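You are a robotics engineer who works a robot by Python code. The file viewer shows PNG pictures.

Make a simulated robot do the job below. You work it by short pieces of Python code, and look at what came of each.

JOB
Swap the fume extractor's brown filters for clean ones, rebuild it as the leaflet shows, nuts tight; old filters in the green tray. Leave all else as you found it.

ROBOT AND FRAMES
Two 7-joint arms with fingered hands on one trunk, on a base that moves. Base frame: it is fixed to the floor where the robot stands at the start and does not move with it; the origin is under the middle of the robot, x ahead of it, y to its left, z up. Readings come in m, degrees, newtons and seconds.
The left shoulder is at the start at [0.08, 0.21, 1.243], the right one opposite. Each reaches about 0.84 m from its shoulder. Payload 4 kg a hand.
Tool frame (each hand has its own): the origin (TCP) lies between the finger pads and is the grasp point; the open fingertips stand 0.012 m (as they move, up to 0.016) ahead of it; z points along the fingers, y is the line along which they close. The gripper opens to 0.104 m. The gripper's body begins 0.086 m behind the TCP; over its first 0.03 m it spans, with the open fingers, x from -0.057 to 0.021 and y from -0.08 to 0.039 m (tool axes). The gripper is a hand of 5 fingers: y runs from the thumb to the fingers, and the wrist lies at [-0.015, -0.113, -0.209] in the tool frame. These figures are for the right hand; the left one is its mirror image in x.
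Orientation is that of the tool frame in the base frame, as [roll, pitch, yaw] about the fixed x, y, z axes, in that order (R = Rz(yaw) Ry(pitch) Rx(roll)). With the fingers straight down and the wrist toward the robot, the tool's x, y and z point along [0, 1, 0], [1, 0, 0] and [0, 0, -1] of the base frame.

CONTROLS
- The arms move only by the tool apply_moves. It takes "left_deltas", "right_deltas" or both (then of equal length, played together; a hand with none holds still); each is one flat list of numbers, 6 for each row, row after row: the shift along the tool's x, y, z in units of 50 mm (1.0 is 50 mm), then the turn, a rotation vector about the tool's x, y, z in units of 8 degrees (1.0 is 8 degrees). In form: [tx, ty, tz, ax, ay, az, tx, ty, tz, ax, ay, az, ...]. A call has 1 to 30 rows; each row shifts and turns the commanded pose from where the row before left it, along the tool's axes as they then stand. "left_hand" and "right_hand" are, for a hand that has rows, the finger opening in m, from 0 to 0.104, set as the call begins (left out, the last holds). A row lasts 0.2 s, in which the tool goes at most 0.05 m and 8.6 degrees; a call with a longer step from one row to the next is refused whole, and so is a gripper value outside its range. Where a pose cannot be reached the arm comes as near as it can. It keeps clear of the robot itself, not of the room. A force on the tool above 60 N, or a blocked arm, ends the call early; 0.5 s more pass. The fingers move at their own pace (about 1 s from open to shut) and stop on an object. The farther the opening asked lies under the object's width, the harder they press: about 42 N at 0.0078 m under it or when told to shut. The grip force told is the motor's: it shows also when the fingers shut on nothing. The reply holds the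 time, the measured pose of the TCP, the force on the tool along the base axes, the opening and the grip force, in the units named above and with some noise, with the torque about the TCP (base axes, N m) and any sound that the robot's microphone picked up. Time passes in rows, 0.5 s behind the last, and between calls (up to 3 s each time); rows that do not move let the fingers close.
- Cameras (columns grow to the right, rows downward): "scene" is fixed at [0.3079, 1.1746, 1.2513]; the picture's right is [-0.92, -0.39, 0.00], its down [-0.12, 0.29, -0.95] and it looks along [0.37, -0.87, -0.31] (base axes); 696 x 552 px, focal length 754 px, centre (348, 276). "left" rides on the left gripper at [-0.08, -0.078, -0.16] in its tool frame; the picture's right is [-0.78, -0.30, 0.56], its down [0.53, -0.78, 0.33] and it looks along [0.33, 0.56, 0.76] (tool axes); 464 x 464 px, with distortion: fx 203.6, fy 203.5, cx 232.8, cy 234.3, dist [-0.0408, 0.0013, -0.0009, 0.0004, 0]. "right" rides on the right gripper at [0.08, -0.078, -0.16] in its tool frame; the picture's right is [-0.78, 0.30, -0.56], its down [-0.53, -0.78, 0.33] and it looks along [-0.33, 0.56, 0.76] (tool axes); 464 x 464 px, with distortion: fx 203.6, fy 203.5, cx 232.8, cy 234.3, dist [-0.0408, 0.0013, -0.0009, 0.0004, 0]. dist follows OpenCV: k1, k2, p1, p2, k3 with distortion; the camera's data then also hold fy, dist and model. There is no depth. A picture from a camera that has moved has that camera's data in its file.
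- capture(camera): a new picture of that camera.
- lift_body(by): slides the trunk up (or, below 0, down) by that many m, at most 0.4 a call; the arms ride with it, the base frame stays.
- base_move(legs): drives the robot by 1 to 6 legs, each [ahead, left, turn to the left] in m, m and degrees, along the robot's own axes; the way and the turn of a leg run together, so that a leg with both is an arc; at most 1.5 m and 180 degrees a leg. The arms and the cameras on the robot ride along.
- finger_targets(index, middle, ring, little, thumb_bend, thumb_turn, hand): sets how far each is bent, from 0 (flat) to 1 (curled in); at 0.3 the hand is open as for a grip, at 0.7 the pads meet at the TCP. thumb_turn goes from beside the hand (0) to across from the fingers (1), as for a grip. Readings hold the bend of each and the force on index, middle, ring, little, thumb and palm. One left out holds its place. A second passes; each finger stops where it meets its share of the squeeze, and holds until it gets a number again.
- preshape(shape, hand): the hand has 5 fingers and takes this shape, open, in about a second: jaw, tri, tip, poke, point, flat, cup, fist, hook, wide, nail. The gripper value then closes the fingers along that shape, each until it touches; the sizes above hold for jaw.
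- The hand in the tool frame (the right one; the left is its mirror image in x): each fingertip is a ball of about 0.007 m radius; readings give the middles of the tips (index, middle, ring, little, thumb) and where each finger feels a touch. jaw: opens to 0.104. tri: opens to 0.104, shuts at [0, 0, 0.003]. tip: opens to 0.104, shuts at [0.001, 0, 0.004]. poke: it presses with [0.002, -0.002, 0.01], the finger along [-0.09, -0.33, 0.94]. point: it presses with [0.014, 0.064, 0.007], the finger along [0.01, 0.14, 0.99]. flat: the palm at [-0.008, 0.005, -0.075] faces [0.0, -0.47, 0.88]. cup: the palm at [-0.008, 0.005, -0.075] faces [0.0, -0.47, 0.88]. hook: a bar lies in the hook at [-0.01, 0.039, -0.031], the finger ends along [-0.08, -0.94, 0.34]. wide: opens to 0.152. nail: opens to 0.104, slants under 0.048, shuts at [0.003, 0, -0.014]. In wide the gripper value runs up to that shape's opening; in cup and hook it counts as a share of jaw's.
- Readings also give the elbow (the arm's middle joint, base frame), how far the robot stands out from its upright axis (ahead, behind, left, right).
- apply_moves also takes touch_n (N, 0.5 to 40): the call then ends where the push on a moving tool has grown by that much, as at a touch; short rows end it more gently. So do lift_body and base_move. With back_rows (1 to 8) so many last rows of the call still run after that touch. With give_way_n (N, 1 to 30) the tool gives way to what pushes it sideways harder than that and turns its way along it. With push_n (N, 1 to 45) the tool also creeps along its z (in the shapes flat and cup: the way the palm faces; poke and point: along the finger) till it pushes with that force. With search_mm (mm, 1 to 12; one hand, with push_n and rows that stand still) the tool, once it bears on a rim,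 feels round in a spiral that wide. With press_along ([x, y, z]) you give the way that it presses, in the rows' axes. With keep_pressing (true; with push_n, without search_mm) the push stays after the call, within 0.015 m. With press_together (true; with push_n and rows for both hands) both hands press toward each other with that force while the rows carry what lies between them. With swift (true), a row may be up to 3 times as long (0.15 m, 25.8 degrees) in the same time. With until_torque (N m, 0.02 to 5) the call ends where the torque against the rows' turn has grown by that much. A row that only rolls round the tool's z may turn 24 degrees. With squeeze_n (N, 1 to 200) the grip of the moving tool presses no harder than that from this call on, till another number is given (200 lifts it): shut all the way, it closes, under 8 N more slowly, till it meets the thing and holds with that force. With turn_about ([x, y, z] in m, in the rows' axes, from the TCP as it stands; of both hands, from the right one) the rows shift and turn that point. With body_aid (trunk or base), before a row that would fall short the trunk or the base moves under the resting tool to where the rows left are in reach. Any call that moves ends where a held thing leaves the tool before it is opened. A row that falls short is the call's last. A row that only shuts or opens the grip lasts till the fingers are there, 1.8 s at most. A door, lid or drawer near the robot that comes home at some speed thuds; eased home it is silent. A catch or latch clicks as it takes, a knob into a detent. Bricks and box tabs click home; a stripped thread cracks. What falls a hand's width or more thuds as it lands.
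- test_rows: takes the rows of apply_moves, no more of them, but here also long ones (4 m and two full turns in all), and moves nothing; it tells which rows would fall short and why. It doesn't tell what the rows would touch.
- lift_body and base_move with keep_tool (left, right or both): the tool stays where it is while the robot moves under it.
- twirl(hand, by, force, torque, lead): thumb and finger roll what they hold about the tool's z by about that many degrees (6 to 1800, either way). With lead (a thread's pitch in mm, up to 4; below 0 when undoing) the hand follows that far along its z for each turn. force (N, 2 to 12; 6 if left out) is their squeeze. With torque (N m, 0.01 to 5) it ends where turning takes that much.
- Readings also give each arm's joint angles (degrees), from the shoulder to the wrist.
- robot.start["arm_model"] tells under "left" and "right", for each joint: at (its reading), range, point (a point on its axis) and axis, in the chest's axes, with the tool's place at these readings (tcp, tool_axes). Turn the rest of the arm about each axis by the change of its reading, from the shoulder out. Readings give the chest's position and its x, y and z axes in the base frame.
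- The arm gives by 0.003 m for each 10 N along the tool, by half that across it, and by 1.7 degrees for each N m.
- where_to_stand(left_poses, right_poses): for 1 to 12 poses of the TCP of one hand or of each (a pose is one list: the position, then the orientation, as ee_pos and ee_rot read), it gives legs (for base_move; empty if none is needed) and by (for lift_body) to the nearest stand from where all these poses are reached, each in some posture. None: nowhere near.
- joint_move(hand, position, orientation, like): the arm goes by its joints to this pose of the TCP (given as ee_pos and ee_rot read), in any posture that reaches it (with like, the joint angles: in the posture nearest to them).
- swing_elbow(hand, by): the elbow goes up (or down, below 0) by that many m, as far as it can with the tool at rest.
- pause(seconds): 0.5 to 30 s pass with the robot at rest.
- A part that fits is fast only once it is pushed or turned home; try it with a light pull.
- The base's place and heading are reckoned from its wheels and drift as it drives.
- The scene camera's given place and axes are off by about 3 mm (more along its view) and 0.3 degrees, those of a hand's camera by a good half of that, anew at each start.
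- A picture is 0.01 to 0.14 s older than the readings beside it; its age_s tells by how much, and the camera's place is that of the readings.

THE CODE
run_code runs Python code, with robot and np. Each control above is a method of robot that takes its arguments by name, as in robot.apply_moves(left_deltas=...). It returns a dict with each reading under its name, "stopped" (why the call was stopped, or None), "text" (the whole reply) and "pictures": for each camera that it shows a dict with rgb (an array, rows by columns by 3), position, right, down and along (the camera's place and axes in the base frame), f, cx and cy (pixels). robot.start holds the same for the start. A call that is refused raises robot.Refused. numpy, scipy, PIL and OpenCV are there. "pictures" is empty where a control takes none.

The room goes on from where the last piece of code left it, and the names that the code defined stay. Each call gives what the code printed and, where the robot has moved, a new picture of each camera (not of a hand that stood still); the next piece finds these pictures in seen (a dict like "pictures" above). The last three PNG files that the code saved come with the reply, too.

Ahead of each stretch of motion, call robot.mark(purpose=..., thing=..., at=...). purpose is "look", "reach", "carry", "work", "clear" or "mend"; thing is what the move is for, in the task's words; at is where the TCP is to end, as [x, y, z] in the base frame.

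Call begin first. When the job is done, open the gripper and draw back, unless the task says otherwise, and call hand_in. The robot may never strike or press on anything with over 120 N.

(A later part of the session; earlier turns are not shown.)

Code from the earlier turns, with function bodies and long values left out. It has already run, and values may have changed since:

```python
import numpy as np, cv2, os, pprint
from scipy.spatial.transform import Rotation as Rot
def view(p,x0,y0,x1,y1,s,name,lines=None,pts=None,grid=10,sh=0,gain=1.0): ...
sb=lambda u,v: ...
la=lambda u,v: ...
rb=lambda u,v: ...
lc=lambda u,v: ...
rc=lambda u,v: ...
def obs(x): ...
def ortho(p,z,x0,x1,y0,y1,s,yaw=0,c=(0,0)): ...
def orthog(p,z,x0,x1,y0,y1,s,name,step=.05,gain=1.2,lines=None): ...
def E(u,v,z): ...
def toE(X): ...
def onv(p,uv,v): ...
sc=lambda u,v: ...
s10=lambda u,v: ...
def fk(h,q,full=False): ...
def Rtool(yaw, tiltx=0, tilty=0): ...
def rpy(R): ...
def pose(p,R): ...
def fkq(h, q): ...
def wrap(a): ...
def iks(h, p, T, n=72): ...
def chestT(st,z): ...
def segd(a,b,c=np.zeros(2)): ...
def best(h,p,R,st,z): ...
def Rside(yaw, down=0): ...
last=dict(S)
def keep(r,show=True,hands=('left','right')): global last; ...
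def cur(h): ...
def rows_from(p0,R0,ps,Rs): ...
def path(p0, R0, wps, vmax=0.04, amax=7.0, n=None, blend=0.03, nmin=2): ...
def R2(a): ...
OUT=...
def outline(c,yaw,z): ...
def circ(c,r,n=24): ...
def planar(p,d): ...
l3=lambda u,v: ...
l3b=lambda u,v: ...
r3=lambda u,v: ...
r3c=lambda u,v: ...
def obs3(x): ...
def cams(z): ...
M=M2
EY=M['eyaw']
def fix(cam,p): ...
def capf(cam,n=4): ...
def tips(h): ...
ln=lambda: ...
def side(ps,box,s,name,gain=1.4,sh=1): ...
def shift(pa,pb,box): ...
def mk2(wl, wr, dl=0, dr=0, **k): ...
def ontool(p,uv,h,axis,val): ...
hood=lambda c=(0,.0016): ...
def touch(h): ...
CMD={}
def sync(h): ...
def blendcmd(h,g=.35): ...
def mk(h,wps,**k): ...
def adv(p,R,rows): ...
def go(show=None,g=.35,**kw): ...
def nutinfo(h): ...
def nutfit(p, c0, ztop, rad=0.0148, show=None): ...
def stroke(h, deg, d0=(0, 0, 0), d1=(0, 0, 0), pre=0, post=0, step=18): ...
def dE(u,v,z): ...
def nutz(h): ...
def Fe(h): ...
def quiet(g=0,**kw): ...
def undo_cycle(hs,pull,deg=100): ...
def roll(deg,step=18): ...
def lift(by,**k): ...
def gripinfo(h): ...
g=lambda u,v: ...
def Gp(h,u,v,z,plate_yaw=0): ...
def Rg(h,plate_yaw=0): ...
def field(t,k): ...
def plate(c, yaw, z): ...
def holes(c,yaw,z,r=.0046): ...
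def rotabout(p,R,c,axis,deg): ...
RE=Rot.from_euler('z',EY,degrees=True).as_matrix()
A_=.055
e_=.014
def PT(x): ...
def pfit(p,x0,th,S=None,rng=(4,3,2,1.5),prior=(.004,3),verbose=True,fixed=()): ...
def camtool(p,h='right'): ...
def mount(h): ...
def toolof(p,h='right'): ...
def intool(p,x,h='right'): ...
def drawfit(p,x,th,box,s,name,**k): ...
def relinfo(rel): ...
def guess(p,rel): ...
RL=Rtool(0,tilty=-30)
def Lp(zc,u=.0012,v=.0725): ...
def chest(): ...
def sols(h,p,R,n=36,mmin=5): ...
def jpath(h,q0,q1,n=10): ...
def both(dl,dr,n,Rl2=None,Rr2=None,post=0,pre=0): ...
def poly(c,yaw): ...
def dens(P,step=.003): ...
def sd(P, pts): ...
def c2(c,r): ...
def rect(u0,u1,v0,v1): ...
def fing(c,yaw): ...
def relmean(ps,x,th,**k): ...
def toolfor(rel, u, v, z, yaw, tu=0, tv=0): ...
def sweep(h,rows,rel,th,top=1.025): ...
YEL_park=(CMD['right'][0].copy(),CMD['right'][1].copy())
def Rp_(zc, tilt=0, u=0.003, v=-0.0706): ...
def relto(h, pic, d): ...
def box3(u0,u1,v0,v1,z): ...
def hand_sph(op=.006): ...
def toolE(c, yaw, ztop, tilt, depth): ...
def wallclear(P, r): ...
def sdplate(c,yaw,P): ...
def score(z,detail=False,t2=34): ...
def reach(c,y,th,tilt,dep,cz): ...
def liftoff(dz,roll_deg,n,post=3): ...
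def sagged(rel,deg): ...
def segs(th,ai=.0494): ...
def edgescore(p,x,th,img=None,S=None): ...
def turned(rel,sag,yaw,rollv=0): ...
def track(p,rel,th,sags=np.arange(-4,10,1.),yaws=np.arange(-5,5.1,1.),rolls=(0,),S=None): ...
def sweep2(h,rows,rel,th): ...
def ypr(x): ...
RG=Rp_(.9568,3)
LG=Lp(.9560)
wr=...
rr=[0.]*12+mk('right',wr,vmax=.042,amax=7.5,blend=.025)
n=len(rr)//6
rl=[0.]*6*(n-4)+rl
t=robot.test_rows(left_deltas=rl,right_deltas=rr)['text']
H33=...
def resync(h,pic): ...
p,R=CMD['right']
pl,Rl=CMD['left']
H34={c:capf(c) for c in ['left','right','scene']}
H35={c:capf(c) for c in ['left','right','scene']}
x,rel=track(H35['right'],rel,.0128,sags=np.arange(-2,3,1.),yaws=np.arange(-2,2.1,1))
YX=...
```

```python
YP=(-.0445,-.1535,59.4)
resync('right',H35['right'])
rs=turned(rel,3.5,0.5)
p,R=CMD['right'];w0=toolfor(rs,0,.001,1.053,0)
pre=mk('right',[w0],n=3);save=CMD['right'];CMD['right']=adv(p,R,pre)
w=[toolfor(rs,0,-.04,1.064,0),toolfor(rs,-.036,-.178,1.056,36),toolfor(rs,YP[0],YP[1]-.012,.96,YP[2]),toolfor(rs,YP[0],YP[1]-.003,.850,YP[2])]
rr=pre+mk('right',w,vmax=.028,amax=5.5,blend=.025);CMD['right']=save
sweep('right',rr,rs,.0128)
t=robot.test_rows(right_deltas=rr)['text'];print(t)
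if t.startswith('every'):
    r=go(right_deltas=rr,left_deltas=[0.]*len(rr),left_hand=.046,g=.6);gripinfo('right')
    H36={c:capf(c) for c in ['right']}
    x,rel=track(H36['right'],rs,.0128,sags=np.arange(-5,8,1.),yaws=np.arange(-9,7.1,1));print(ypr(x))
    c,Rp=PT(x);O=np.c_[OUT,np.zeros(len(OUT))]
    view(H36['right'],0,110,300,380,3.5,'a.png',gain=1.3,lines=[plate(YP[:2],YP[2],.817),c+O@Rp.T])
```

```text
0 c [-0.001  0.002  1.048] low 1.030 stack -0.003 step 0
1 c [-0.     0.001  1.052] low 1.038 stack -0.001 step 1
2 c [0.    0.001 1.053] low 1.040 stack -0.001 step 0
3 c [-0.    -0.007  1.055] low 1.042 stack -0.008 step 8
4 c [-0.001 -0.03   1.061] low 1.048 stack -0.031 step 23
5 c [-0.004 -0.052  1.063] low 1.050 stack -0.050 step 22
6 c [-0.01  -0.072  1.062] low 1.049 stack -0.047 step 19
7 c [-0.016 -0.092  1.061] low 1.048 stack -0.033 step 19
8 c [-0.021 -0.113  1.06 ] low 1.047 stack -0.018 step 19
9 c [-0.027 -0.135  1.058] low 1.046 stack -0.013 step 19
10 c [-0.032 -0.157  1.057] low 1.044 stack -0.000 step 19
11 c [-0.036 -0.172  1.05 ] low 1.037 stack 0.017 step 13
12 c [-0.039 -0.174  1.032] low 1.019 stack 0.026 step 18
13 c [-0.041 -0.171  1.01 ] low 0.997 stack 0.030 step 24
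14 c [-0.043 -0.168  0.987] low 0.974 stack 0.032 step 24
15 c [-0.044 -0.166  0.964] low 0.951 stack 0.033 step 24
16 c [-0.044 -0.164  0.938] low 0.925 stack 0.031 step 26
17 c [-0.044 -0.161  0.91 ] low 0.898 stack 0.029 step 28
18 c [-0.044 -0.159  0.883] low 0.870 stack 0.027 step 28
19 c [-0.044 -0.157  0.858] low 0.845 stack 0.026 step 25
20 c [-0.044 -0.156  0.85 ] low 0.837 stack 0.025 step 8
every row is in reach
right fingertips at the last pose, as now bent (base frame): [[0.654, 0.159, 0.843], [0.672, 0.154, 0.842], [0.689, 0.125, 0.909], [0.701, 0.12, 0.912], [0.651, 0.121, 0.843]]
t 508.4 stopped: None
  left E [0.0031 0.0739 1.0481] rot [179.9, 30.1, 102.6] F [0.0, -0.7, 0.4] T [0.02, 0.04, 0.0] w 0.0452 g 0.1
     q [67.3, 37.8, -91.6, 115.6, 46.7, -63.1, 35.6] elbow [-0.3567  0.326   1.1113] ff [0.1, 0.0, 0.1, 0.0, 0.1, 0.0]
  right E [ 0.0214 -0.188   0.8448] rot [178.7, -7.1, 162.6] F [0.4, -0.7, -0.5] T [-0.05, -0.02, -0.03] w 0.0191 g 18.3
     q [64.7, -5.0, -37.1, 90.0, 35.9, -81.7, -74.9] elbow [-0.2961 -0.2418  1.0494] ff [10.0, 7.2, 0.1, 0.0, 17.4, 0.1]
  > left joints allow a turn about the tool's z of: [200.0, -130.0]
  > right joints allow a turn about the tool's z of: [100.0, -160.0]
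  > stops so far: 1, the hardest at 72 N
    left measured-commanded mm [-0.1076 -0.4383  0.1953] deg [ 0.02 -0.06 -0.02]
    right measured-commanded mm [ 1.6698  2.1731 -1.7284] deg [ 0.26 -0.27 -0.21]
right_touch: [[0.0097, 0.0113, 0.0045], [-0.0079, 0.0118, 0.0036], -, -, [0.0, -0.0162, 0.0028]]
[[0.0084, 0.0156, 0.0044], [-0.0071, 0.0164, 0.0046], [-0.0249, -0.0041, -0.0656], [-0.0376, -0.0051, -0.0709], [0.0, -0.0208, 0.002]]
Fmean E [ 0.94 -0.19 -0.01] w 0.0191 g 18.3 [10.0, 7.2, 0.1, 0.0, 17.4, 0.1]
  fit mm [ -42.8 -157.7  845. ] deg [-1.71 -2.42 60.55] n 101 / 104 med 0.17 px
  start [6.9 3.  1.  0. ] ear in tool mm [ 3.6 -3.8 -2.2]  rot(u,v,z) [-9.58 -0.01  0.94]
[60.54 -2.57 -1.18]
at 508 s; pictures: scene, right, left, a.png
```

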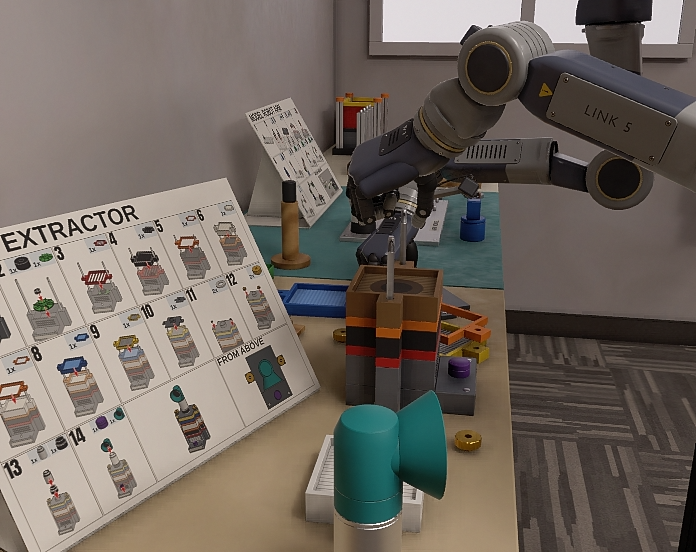

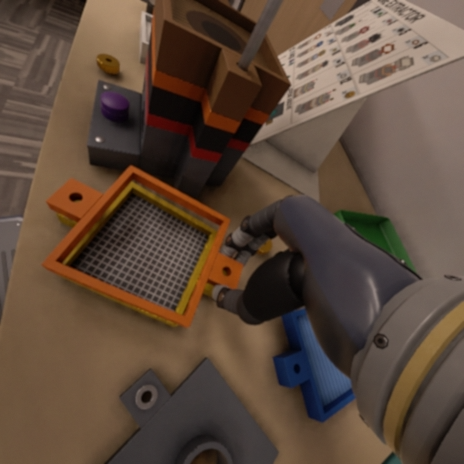

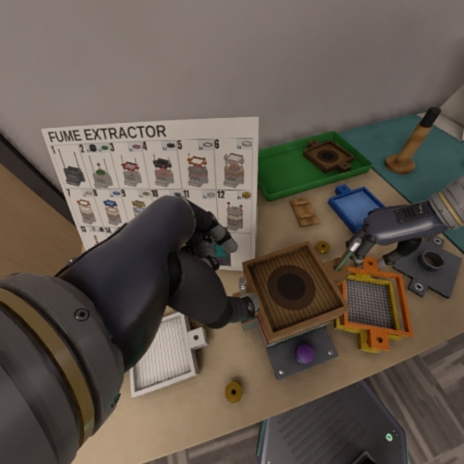

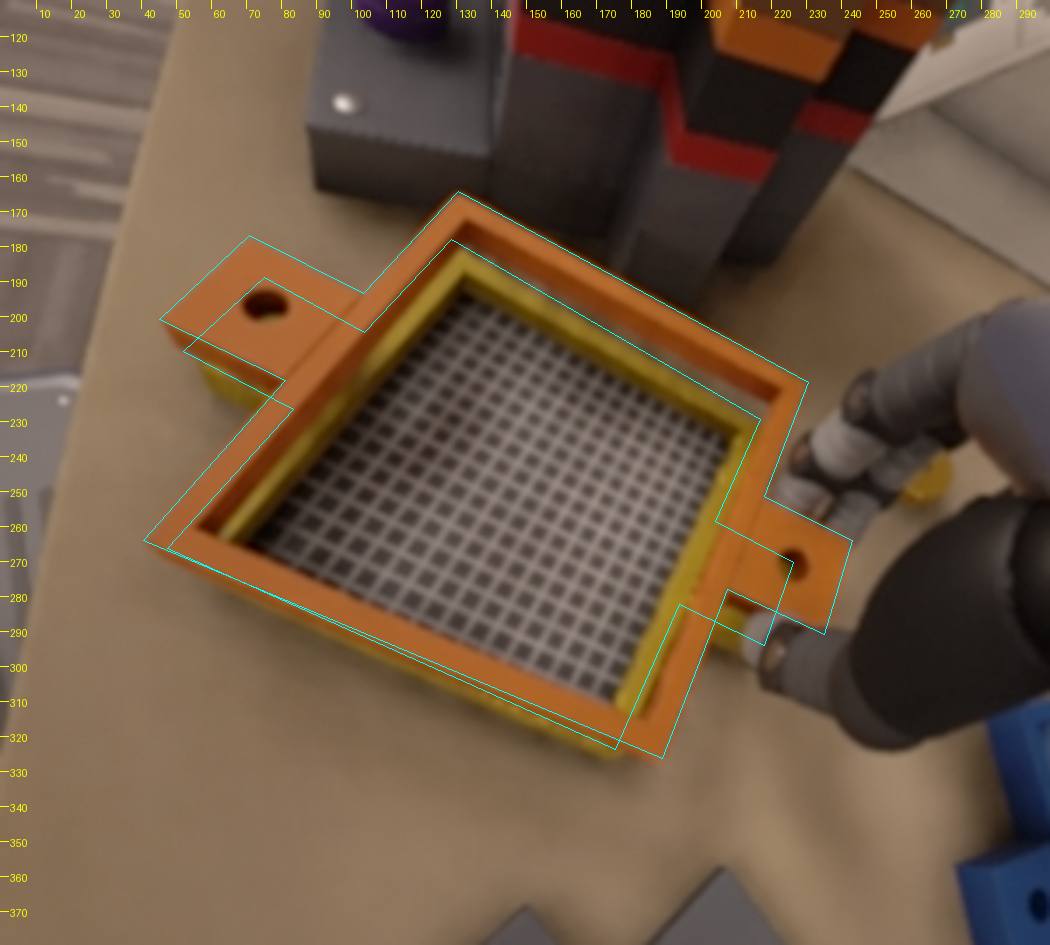

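```python
ai=.0494
YX2=pfit(H36['right'],(-.0432,-.1565,.817,0,0,59.4),.017,S=[((A_,-.04,0),(A_,.045,0)),((ai,-.04,0),(ai,.04,0)),((.04,ai,0),(-.04,ai,0)),((.03,-ai,0),(-.04,-ai,0)),((-A_,.03,-.017),(-A_,-.04,-.017))],fixed=(2,3,4),rng=(2,1.5,1))
drawfit(H36['right'],YX2,.017,(30,140,270,350),4.3,'a.png',gain=1.3)
```

```text
fit mm [ -42.6 -156.8  817. ] deg [-0.   -0.   59.21] n 81 / 126 med 0.14 px
at 508 s; pictures: a.png
```

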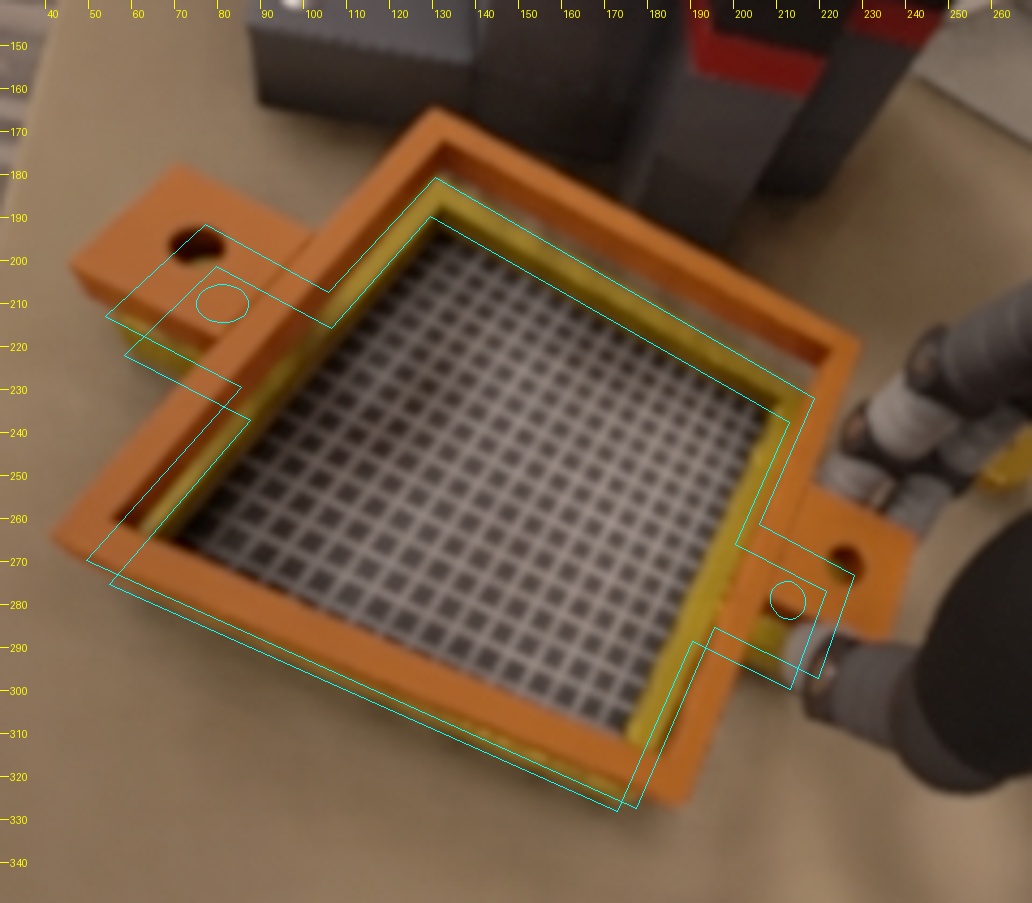

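```python
resync('right',H36['right'])
rr=mk('right',[toolfor(rel,YX2[0],YX2[1],.838,59.6,-.7,-.6),toolfor(rel,YX2[0],YX2[1],.8265,59.6,-.7,-.6)],vmax=.003,amax=1.5,blend=.002)
r=go(right_deltas=rr,touch_n=3,g=.5);gripinfo('right')
H37={c:capf(c) for c in ['right']}
x,rel=track(H37['right'],rel,.0128,sags=np.arange(-5,3,1.),yaws=np.arange(-3,3.1,1));print(ypr(x))
drawfit(H37['right'],x,.0128,(30,140,270,350),4.3,'a.png',gain=1.3)
# reach for the white filter's right ear
WC=toE([M['wx'],M['wy'],0])[:2];WY=M['wyaw']-EY;print(WC,WY)
def ikshow(h,p,R,dv=0,cz=None,dyaw=0,du=0):
    c0,Rc=chest();c0=c0+dE(du,dv,0);Rc=Rot.from_euler('z',dyaw,degrees=True).as_matrix()@Rc
    if cz: c0[2]=cz
    out=[]
    for s in iks(h,Rc.T@(p-c0),Rc.T@R,24):
        if s[2]>3 and s[1][1]>-25 and -30<=s[0]<=120:
            P=np.linspace(s[3],s[4],8);out.append('   sw %d q %s m %d elbow %s clear %.2f'%(s[0],s[1].round(0).astype(int).tolist(),s[2],toE(c0+Rc@s[3]).round(2),np.hypot(P[:,0],P[:,1]).min()))
    print('\n'.join(out) or '   none')
for tilt in (3,8):
    pe,Re=toolE(WC,WY,.8315,tilt,.008);print(tilt,pe);ikshow('right',E(*pe),RE@Re)
```

```text
t 510.5 stopped: None
  right E [ 0.0222 -0.1896  0.8255] rot [179.2, -9.0, 161.6] F [-0.3, 0.5, 1.7] T [0.01, -0.08, -0.01] w 0.0191 g 18.1
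     q [64.3, -3.7, -37.1, 85.4, 36.9, -79.7, -74.9] elbow [-0.2963 -0.251   1.0479] ff [10.0, 8.3, 0.0, 0.0, 17.3, 0.0]
  > right joints allow a turn about the tool's z of: [140.0, -150.0]
  > stops so far: 1, the hardest at 72 N
    right measured-commanded mm [0.5137 0.4498 0.8484] deg [ 0.29  0.03 -0.1 ]
right_touch: [[0.0099, 0.0114, 0.0052], [-0.008, 0.0117, 0.004], -, -, [0.0004, -0.0165, 0.0028]]
[[0.0084, 0.0156, 0.0044], [-0.0071, 0.0164, 0.0046], [-0.0249, -0.0041, -0.0656], [-0.0376, -0.0051, -0.0709], [0.0, -0.0208, 0.002]]
Fmean E [ 0.94 -0.19 -0.01] w 0.0191 g 18.1 [10.0, 8.3, 0.0, 0.0, 17.3, 0.0]
  fit mm [ -42.5 -157.   828.9] deg [-0.34 -0.51 59.75] n 104 / 104 med 0.12 px
  start [7.1 0.  0.  0. ] ear in tool mm [ 3.5 -3.5 -2.1]  rot(u,v,z) [-9.42  0.51  1.02]
[59.75 -0.52 -0.26]
[-0.0028  0.2367] 1.103606520403174
3 [0.0005 0.1651 0.8275]
   sw -30 q [-76, 35, 45, 48, 120, 56, -108] m 30 elbow [-0.28 -0.11  1.09] clear 0.11
   sw -30 q [-76, 35, 45, 48, -60, -56, 72] m 30 elbow [-0.28 -0.11  1.09] clear 0.11
   sw -15 q [-67, 31, 24, 48, 132, 61, -103] m 32 elbow [-0.25 -0.13  1.08] clear 0.15
   sw -15 q [-67, 31, 24, 48, -48, -61, 77] m 39 elbow [-0.25 -0.13  1.08] clear 0.15
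   sw 0 q [-56, 30, 0, 48, 143, 65, -98] m 20 elbow [-0.21 -0.14  1.08] clear 0.18
   sw 0 q [-56, 30, 0, 48, -37, -65, 82] m 46 elbow [-0.21 -0.14  1.08] clear 0.18
   sw 15 q [-44, 31, -24, 48, 155, 69, -93] m 9 elbow [-0.18 -0.15  1.08] clear 0.22
   sw 15 q [-44, 31, -24, 48, -25, -69, 87] m 46 elbow [-0.18 -0.15  1.08] clear 0.22
   sw 30 q [-35, 35, -45, 48, -14, -71, 93] m 44 elbow [-0.14 -0.16  1.09] clear 0.25
   sw 45 q [-29, 40, -64, 48, -2, -71, 100] m 43 elbow [-0.11 -0.15  1.11] clear 0.28
   sw 60 q [-26, 46, -79, 48, 10, -71, 106] m 43 elbow [-0.09 -0.15  1.13] clear 0.29
   sw 75 q [-26, 52, -93, 48, -159, 69, -67] m 5 elbow [-0.07 -0.13  1.16] clear 0.31
   sw 75 q [-26, 52, -93, 48, 21, -69, 113] m 45 elbow [-0.07 -0.13  1.16] clear 0.31
   sw 90 q [-27, 58, -106, 48, -147, 67, -62] m 16 elbow [-0.05 -0.11  1.19] clear 0.32
   sw 90 q [-27, 58, -106, 48, 33, -67, 118] m 40 elbow [-0.05 -0.11  1.19] clear 0.32
   sw 105 q [-29, 63, -119, 48, -136, 63, -56] m 28 elbow [-0.05 -0.09  1.22] clear 0.32
   sw 105 q [-29, 63, -119, 48, 44, -63, 124] m 28 elbow [-0.05 -0.09  1.22] clear 0.32
   sw 120 q [-33, 68, -131, 48, -124, 58, -52] m 16 elbow [-0.06 -0.07  1.25] clear 0.32
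   sw 120 q [-33, 68, -131, 48, 56, -58, 128] m 16 elbow [-0.06 -0.07  1.25] clear 0.32
8 [0.0005 0.1647 0.8275]
   sw -30 q [-79, 32, 49, 53, 123, 52, -108] m 27 elbow [-0.28 -0.12  1.09] clear 0.11
   sw -30 q [-79, 32, 49, 53, -57, -52, 72] m 27 elbow [-0.28 -0.12  1.09] clear 0.11
   sw -15 q [-69, 28, 26, 53, 134, 57, -103] m 30 elbow [-0.25 -0.14  1.07] clear 0.15
   sw -15 q [-69, 28, 26, 53, -46, -57, 77] m 38 elbow [-0.25 -0.14  1.07] clear 0.15
   sw 0 q [-55, 26, 0, 53, 144, 62, -97] m 19 elbow [-0.22 -0.16  1.07] clear 0.19
   sw 0 q [-55, 26, 0, 53, -36, -62, 83] m 50 elbow [-0.22 -0.16  1.07] clear 0.19
   sw 15 q [-40, 28, -26, 53, 155, 65, -91] m 9 elbow [-0.18 -0.17  1.07] clear 0.22
   sw 15 q [-40, 28, -26, 53, -25, -65, 89] m 49 elbow [-0.18 -0.17  1.07] clear 0.22
   sw 30 q [-30, 32, -49, 53, -14, -67, 96] m 47 elbow [-0.14 -0.18  1.09] clear 0.25
   sw 45 q [-24, 38, -67, 53, -4, -68, 103] m 46 elbow [-0.11 -0.17  1.1 ] clear 0.28
   sw 60 q [-21, 44, -83, 53, 7, -68, 110] m 46 elbow [-0.08 -0.16  1.13] clear 0.30
   sw 75 q [-21, 51, -96, 53, 18, -67, 117] m 48 elbow [-0.06 -0.15  1.16] clear 0.31
   sw 90 q [-23, 57, -109, 53, -151, 64, -56] m 12 elbow [-0.04 -0.13  1.19] clear 0.32
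   sw 90 q [-23, 57, -109, 53, 29, -64, 124] m 38 elbow [-0.04 -0.13  1.19] clear 0.32
   sw 105 q [-26, 63, -121, 53, -141, 60, -50] m 23 elbow [-0.04 -0.1   1.22] clear 0.32
   sw 105 q [-26, 63, -121, 53, 39, -60, 130] m 26 elbow [-0.04 -0.1   1.22] clear 0.32
   sw 120 q [-30, 69, -132, 53, -130, 56, -44] m 14 elbow [-0.05 -0.08  1.25] clear 0.33
   sw 120 q [-30, 69, -132, 53, 50, -56, 136] m 14 elbow [-0.05 -0.08  1.25] clear 0.33
at 511 s; pictures: scene, right, a.png
```

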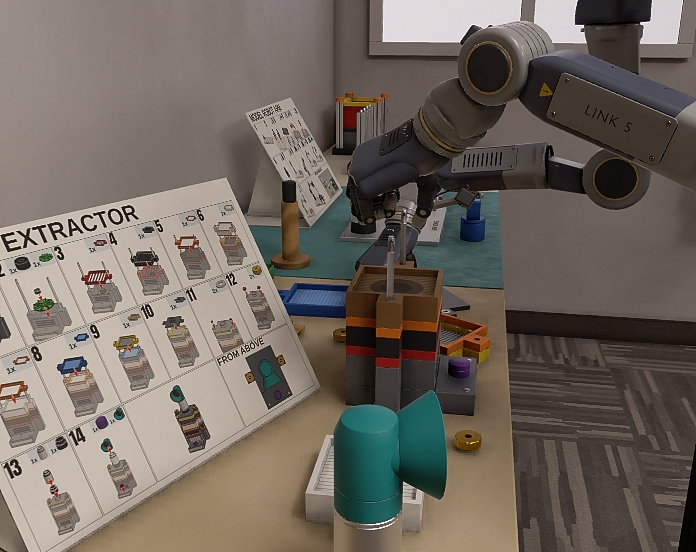

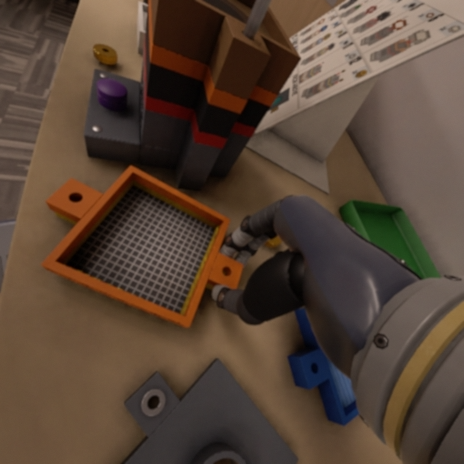

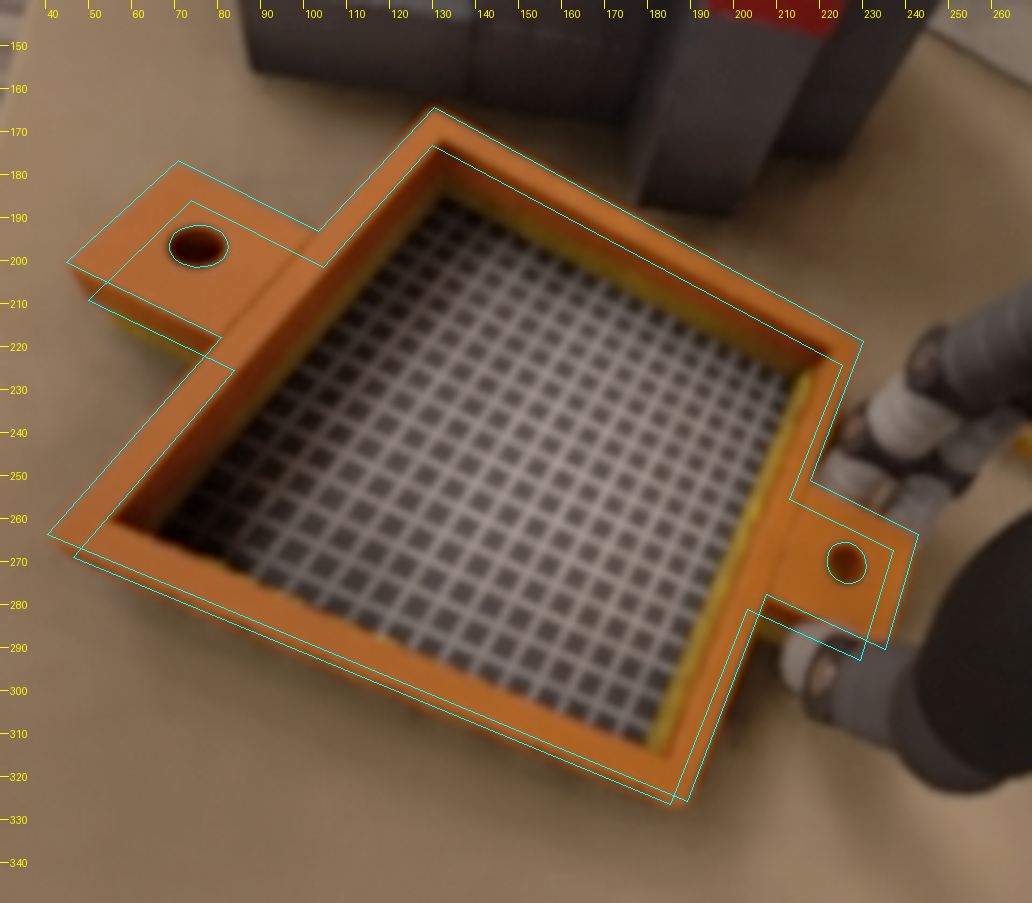

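```python
O2_park=(CMD['right'][0].copy(),CMD['right'][1].copy());O2_x=x.copy()
RG=Rp_(.9408,21,v=-.0705);LG=Lp(.9400)
p,R=CMD['right'];sync('left')
wr=[(p+dE(0,0,.045),R),(E(.012,-.165,.92),Rtool(25,tilty=15)),(RG[0]+dE(0,-.035,.008),RG[1]),(RG[0]+dE(0,-.008,.001),RG[1])]
rr=[0.]*12+mk('right',wr,vmax=.035,amax=7,blend=.02)
n=len(rr)//6;rl=mk('left',[(LG,RL)],n=10);rl=[0.]*6*(n-10)+rl
t=robot.test_rows(left_deltas=rl,right_deltas=rr)['text'];print(n,t)
robot.mark(purpose='reach',thing='the brown filter, by both ears',at=list(RG[0]))
if t.startswith('every'):
    r=go(left_deltas=rl,right_deltas=rr,right_hand=.046,g=.6)
    H38={c:capf(c) for c in ['left','right','scene']}
    x=pfit(H38['right'],(.0005,.0005,.9505,0,0,0),.0315);print(relinfo(intool(H38['right'],x)))
    drawfit(H38['right'],x,.0315,(0,130,300,400),3.5,'a.png',gain=1.4)
```

```text
15 every row is in reach
left fingertips at the last pose, as now bent (base frame): [[0.61, 0.398, 0.94], [0.569, 0.423, 0.98], [0.561, 0.44, 0.98], [0.558, 0.453, 0.979], [0.55, 0.385, 0.941]]
right fingertips at the last pose, as now bent (base frame): [[0.629, 0.256, 0.945], [0.633, 0.24, 0.94], [0.622, 0.195, 0.999], [0.624, 0.182, 1.0], [0.595, 0.238, 0.944]]
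t 515.0 stopped: None
  left E [0.0011 0.0742 0.945 ] rot [-179.8, 30.2, 103.3] F [-0.2, -0.3, 0.2] T [-0.01, -0.05, 0.03] w 0.0452 g 0.0
     q [79.5, 31.3, -109.4, 102.6, 43.5, -46.5, 24.2] elbow [-0.3941  0.2984  1.096 ] ff [0.0, 0.1, 0.1, 0.0, 0.1, 0.0]
  right E [ 0.002  -0.0785  0.9452] rot [-179.8, -21.0, 102.8] F [0.5, 0.4, 0.1] T [0.0, 0.03, -0.01] w 0.0464 g 0.0
     q [73.9, -50.1, -48.5, 117.5, -1.2, -53.4, -24.3] elbow [-0.3944 -0.0662  1.1633] ff [0.0, 0.0, 0.1, 0.0, 0.1, 0.0]
  > left joints allow a turn about the tool's z of: [180.0, -150.0]
  > right joints allow a turn about the tool's z of: [100.0, 0.0]
  > stops so far: 1, the hardest at 72 N
    left measured-commanded mm [-1.1233 -0.347   1.5359] deg [-0.23  0.12  0.29]
    right measured-commanded mm [-1.0132  1.423  -0.3343] deg [-0.04  0.18 -0.04]
  fit mm [  0.9   0.9 951.4] deg [-0.4   0.5  -0.22] n 98 / 104 med 0.14 px
ear in tool mm [13.3 -1.7 -1.9]  rot(u,v,z) [-21.31   0.16  -0.28]
at 515 s; pictures: scene, right, left, a.png
```

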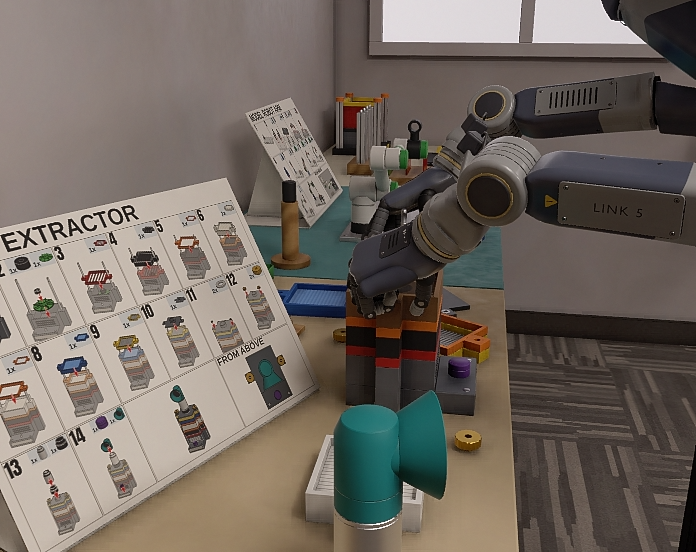

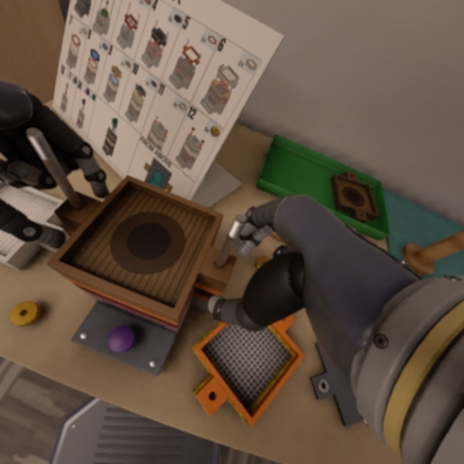

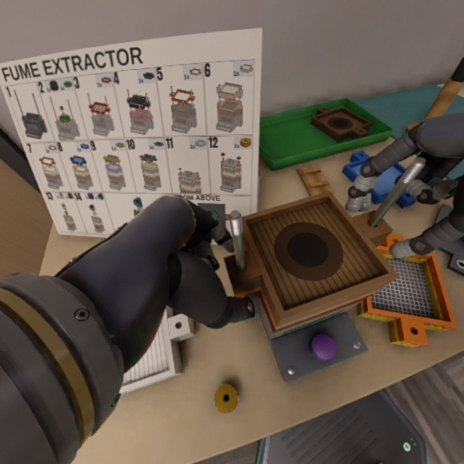

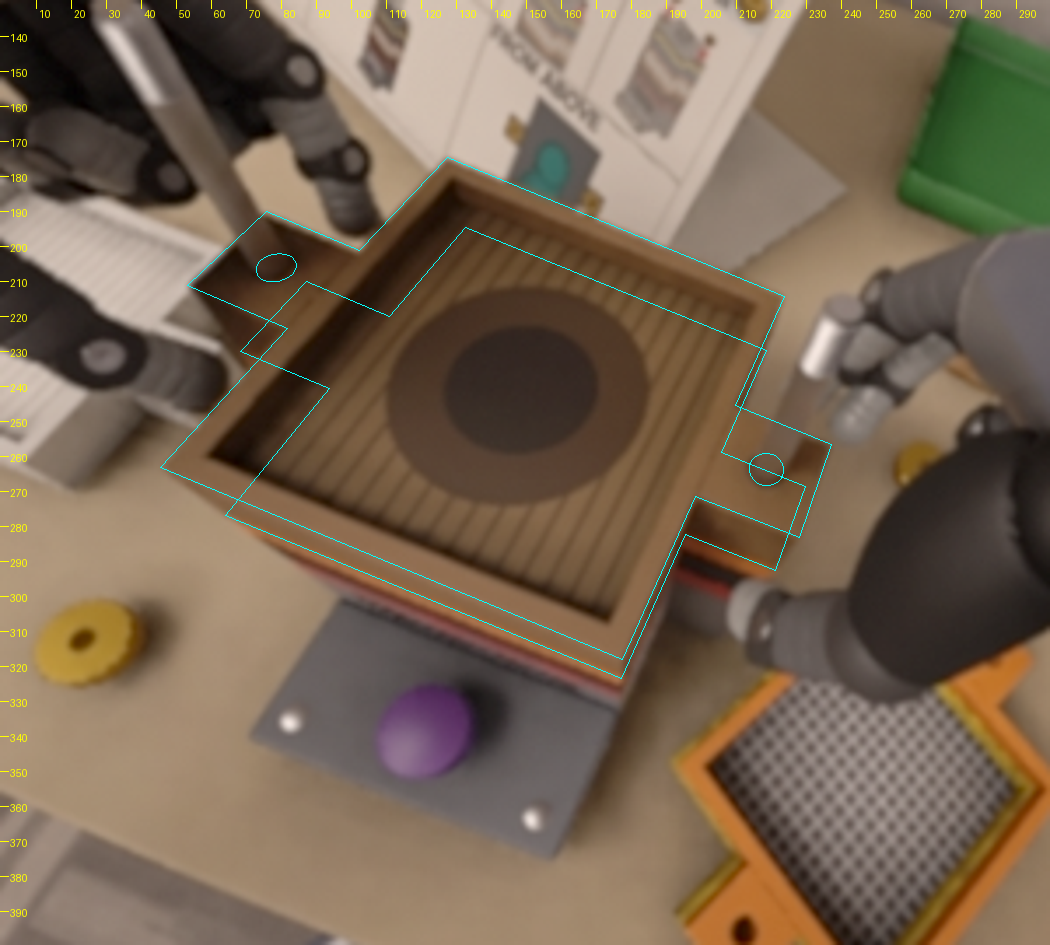

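```python
ikshow('right',*cur('right'))
r=robot.swing_elbow(hand='right',by=-.14);keep(r,hands=['right'])
```

```text
sw -15 q [18, -21, -27, 117, -6, -56, 27] m 30 elbow [-0.39 -0.27  1.08] clear 0.18
   sw 0 q [-19, -18, 0, 117, -6, -57, 42] m 30 elbow [-0.36 -0.33  1.07] clear 0.22
   sw 15 q [-56, -21, 27, 117, -6, -59, 57] m 30 elbow [-0.31 -0.38  1.08] clear 0.26
   sw 30 q [99, 29, -138, 117, -6, -60, 72] m 8 elbow [-0.26 -0.42  1.09] clear 0.28
   sw 45 q [82, 38, -132, 117, -5, -61, 86] m 14 elbow [-0.2  -0.45  1.12] clear 0.29
   sw 60 q [70, 48, -131, 117, -4, -62, 101] m 16 elbow [-0.14 -0.47  1.16] clear 0.29
   sw 75 q [59, 57, -132, 117, -3, -63, 115] m 14 elbow [-0.09 -0.46  1.2 ] clear 0.29
   sw 90 q [49, 66, -135, 117, -1, -64, 129] m 11 elbow [-0.04 -0.44  1.24] clear 0.29
   sw 105 q [39, 75, -140, 117, 0, -64, 143] m 7 elbow [-0.   -0.4   1.29] clear 0.29
t 515.4 stopped: None
  right E [ 0.001  -0.0795  0.9454] rot [-179.8, -21.0, 102.9] F [-0.2, -0.1, 0.4] T [0.02, 0.04, -0.03] w 0.0464 g 0.1
     q [73.9, -50.1, -48.5, 117.4, -1.2, -53.3, -24.3] elbow [-0.395  -0.0726  1.1671] ff [0.0, 0.0, 0.1, 0.0, 0.0, 0.0]
  > right hand out of reach, approached as far as the arm can: row 1
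  > stops so far: 1, the hardest at 72 N
at 515 s; pictures: scene
```

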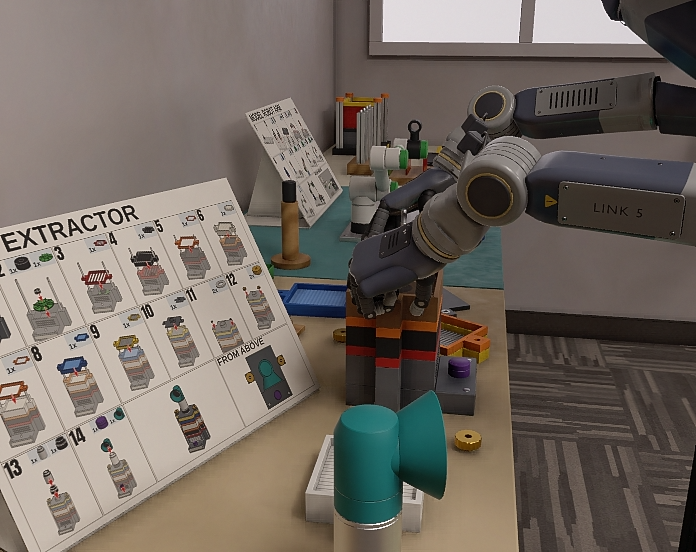

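```python
resync('right',H38['right']);resync('left',H38['left'])
rel0=intool(H38['right'],x)
p,R=CMD['right']
g=(p+dE(0,.008,-.001),R)
relg=(rel0[0]-R.T@dE(0,.008,-.001),rel0[1]);rs=turned(relg,8,0)
TB=(.38,-.181,-44)
def test(h,wps,**k):
    rows=mk(h,wps,**k);t=robot.test_rows(**{h+'_deltas':rows[:180]})['text'].split('\n')[0];print(len(rows)//6,t);return rows
up=toolfor(rs,0,0,1.07,0)
test('right',[g,up],vmax=.02);
test('right',[g,up,toolfor(rs,0,-.04,1.078,0),toolfor(rs,.07,-.17,1.07,-6),toolfor(rs,.24,-.23,1.02,-30),toolfor(rs,TB[0],TB[1],.96,TB[2])],vmax=.04,amax=7);
print(last['chest position'],toE(last['chest position']),last['stands out'])
```

```text
8 every row is in reach
18 every row is in reach
[0.2352, 0.1527, 1.3493] [-0.3886 -0.0817  1.3493] [0.475, 0.27, 0.448, 0.295]
at 515 s; pictures: scene
```

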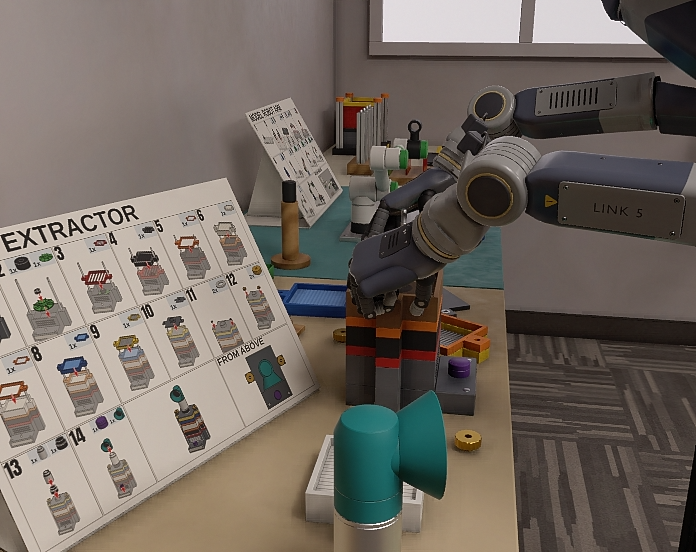

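```python
p,R=CMD['right']
r=go(right_deltas=mk('right',[(p+dE(0,.0072,0),R)],vmax=.008),squeeze_n=27,g=.3)
r=go(left_deltas=[0.]*24,right_deltas=[0.]*24,left_hand=0.,right_hand=0.,g=.1);gripinfo('right');gripinfo('left')
H39={c:capf(c) for c in ['left','right','scene']}
x=pfit(H39['right'],x,.0315,rng=(2.5,1.5,1));rel=intool(H39['right'],x);print(relinfo(rel))
drawfit(H39['right'],x,.0315,(0,130,300,400),3.5,'a.png',gain=1.4)
```

```text
t 516.9 stopped: None
  right E [ 0.002  -0.0729  0.9468] rot [-179.8, -21.0, 102.9] F [0.3, -0.1, -1.1] T [0.01, 0.0, 0.0] w 0.0464 g 0.1
     q [73.9, -51.0, -49.5, 117.1, -2.7, -52.5, -23.6] elbow [-0.3958 -0.0653  1.1727] ff [0.0, 0.0, 0.1, 0.0, 0.1, 0.0]
  > right joints allow a turn about the tool's z of: [100.0, 0.0]
  > stops so far: 1, the hardest at 72 N
    right measured-commanded mm [ 0.1595 -0.38    1.4932] deg [ 0.08 -0.06  0.02]
t 519.2 stopped: None
  left E [0.0015 0.0738 0.945 ] rot [-179.9, 30.2, 103.3] F [2.0, -1.4, 0.2] T [0.0, -0.04, 0.0] w 0.0199 g 8.4
     q [79.5, 31.3, -109.4, 102.6, 43.4, -46.4, 24.2] elbow [-0.3941  0.2984  1.096 ] ff [9.0, 0.1, 0.0, 0.0, 7.2, 0.0]
  right E [ 0.0025 -0.0732  0.9466] rot [-179.8, -20.9, 103.2] F [-0.5, 2.1, 0.5] T [0.05, -0.05, 0.04] w 0.0209 g 27.1
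     q [73.9, -50.8, -49.4, 117.2, -2.5, -52.6, -23.7] elbow [-0.3967 -0.0673  1.1668] ff [13.4, 11.8, 0.0, 0.0, 24.8, 0.1]
  > left joints allow a turn about the tool's z of: [180.0, -150.0]
  > right joints allow a turn about the tool's z of: [100.0, 0.0]
  > stops so far: 1, the hardest at 72 N
    left measured-commanded mm [ 0.2907 -0.7263  0.4602] deg [0.02 0.   0.09]
    right measured-commanded mm [ 0.5543 -0.5726  0.8452] deg [-0.04 -0.06  0.32]
right_touch: [[0.0083, 0.0125, 0.0042], [-0.0089, 0.0128, 0.0026], -, -, [-0.0004, -0.0153, 0.0037]]
[[0.0078, 0.017, 0.0041], [-0.0091, 0.0179, 0.0037], [-0.0253, -0.0066, -0.0635], [-0.0354, -0.0078, -0.0705], [0.0003, -0.0185, 0.0031]]
Fmean E [0.66 0.66 0.12] w 0.0209 g 27.1 [13.4, 11.8, 0.0, 0.0, 24.8, 0.1]
left_touch: [[-0.0007, 0.0126, 0.005], -, -, -, [0.0002, -0.0151, 0.0027]]
[[-0.0001, 0.0174, 0.0048], [0.0078, -0.0032, -0.0571], [0.0251, -0.0073, -0.0641], [0.036, -0.0074, -0.069], [0.0007, -0.0208, 0.0032]]
Fmean E [ 0.91 -0.58  0.11] w 0.0199 g 8.4 [9.0, 0.1, 0.0, 0.0, 7.2, 0.0]
  fit mm [ -0.2  -0.5 951.2] deg [-0.33  0.49  0.17] n 97 / 104 med 0.12 px
ear in tool mm [ 5.5 -2.2 -4.1]  rot(u,v,z) [-21.28   0.16  -0.14]
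at 519 s; pictures: scene, right, left, a.png
```

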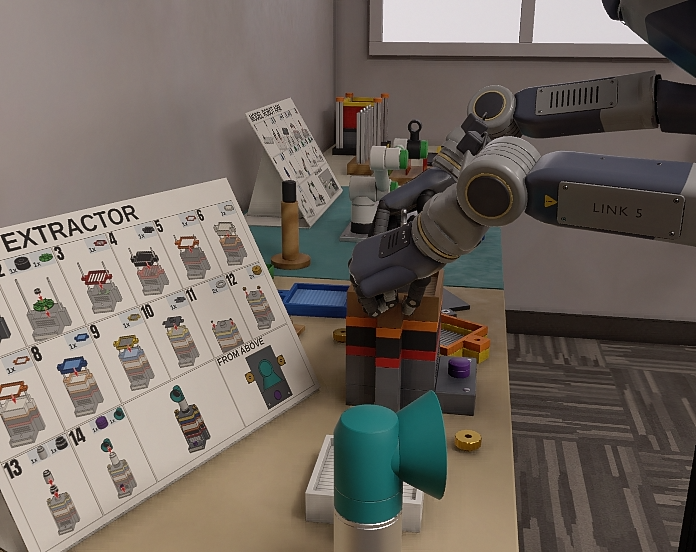

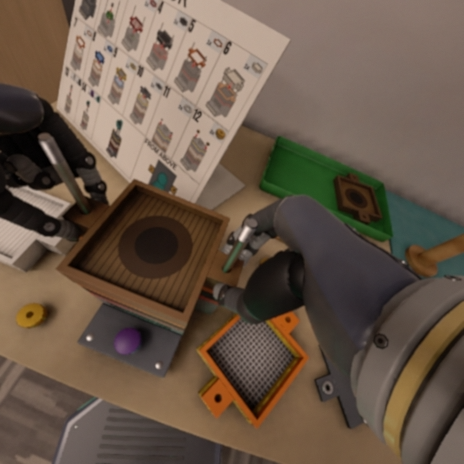

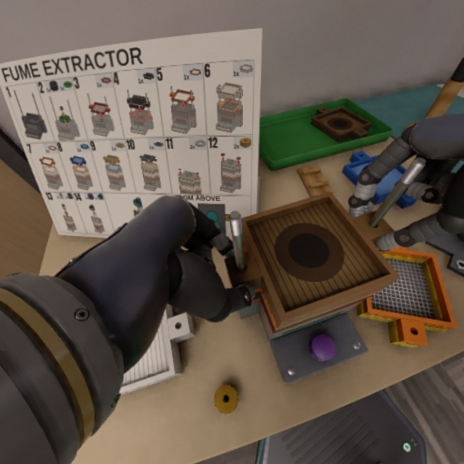

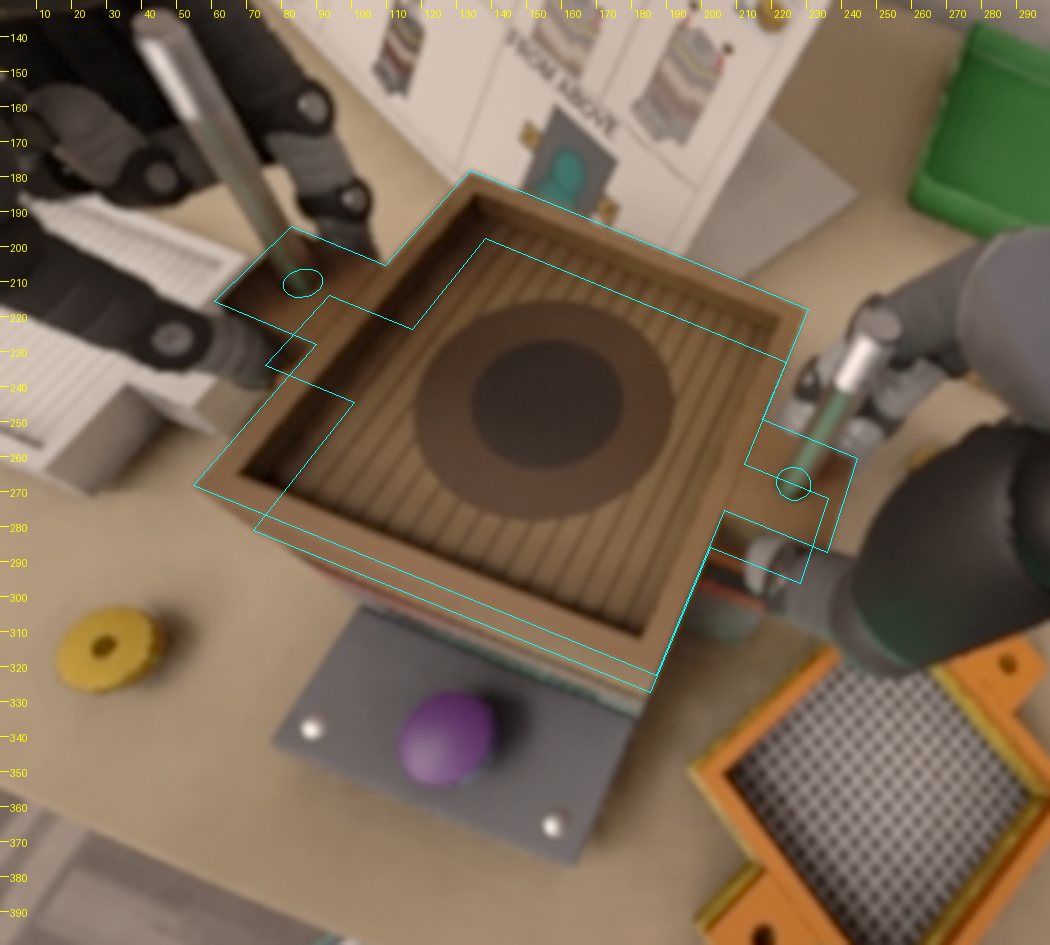

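```python
robot.mark(purpose='carry',thing='the brown filter',at=list(E(.33,-.232,.83)))
resync('right',H39['right']);resync('left',H39['left'])
kw=liftoff(.123,6,25,post=4);t=robot.test_rows(**kw)['text'].split('\n')[0];print(t)
if t.startswith('every'):
    r=go(**kw,touch_n=8,g=.3);print(Fe('left'),Fe('right'));gripinfo('right')
    H40={c:capf(c) for c in ['left','right','scene']}
    x,rel=track(H40['right'],rel,.0315,sags=np.arange(0,9,1.),yaws=np.arange(-2,2.1,1));print(ypr(x))
    drawfit(H40['right'],x,.0315,(0,130,300,400),3.5,'a.png',gain=1.4)
```

```text
every row is in reach
t 525.4 stopped: None
  left E [0.0005 0.0748 1.0681] rot [-179.8, 30.2, 103.3] F [0.9, -2.5, -0.4] T [0.0, 0.01, 0.0] w 0.0196 g 8.3
     q [65.5, 38.9, -88.3, 117.9, 47.5, -66.3, 37.9] elbow [-0.3477  0.3276  1.1126] ff [7.4, 0.0, 0.0, 0.0, 7.5, 0.0]
  right E [ 0.0036 -0.0724  1.0686] rot [-179.9, -27.0, 103.1] F [-0.9, 2.6, -0.1] T [-0.01, -0.01, -0.01] w 0.0198 g 26.9
     q [81.9, -51.8, -69.4, 134.0, -12.9, -77.0, -14.7] elbow [-0.3672 -0.0497  1.1674] ff [12.5, 12.8, 0.1, 0.0, 25.3, 0.0]
  > left joints allow a turn about the tool's z of: [200.0, -130.0]
  > right joints allow a turn about the tool's z of: [100.0, -260.0]
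  > stops so far: 1, the hardest at 72 N
    left measured-commanded mm [-1.1394  0.5435  0.6133] deg [0.01 0.15 0.02]
    right measured-commanded mm [ 1.2933  1.1646 -0.313 ] deg [ 0.09 -0.13 -0.1 ]
[ 0.1909 -2.4342 -0.4   ] [ 0.1066  2.4789 -1.07  ]
right_touch: [[0.0082, 0.013, 0.0036], [-0.0101, 0.013, 0.0026], -, -, [-0.0011, -0.015, 0.0033]]
[[0.0095, 0.0171, 0.0037], [-0.009, 0.018, 0.0029], [-0.0251, -0.0039, -0.0656], [-0.0377, -0.0047, -0.0712], [-0.0017, -0.0188, 0.0018]]
Fmean E [ 0.11  2.48 -1.07] w 0.0198 g 26.9 [12.5, 12.8, 0.1, 0.0, 25.3, 0.0]
  fit mm [  -1.2   -0.8 1074.3] deg [-0.48  0.06  1.67] n 101 / 104 med 0.08 px
  start [8.2 6.  2.  0. ] ear in tool mm [ 5.7 -2.3 -2.2]  rot(u,v,z) [-27.31   0.08   1.49]
[ 1.67 -0.48  0.06]
at 525 s; pictures: scene, right, left, a.png
```

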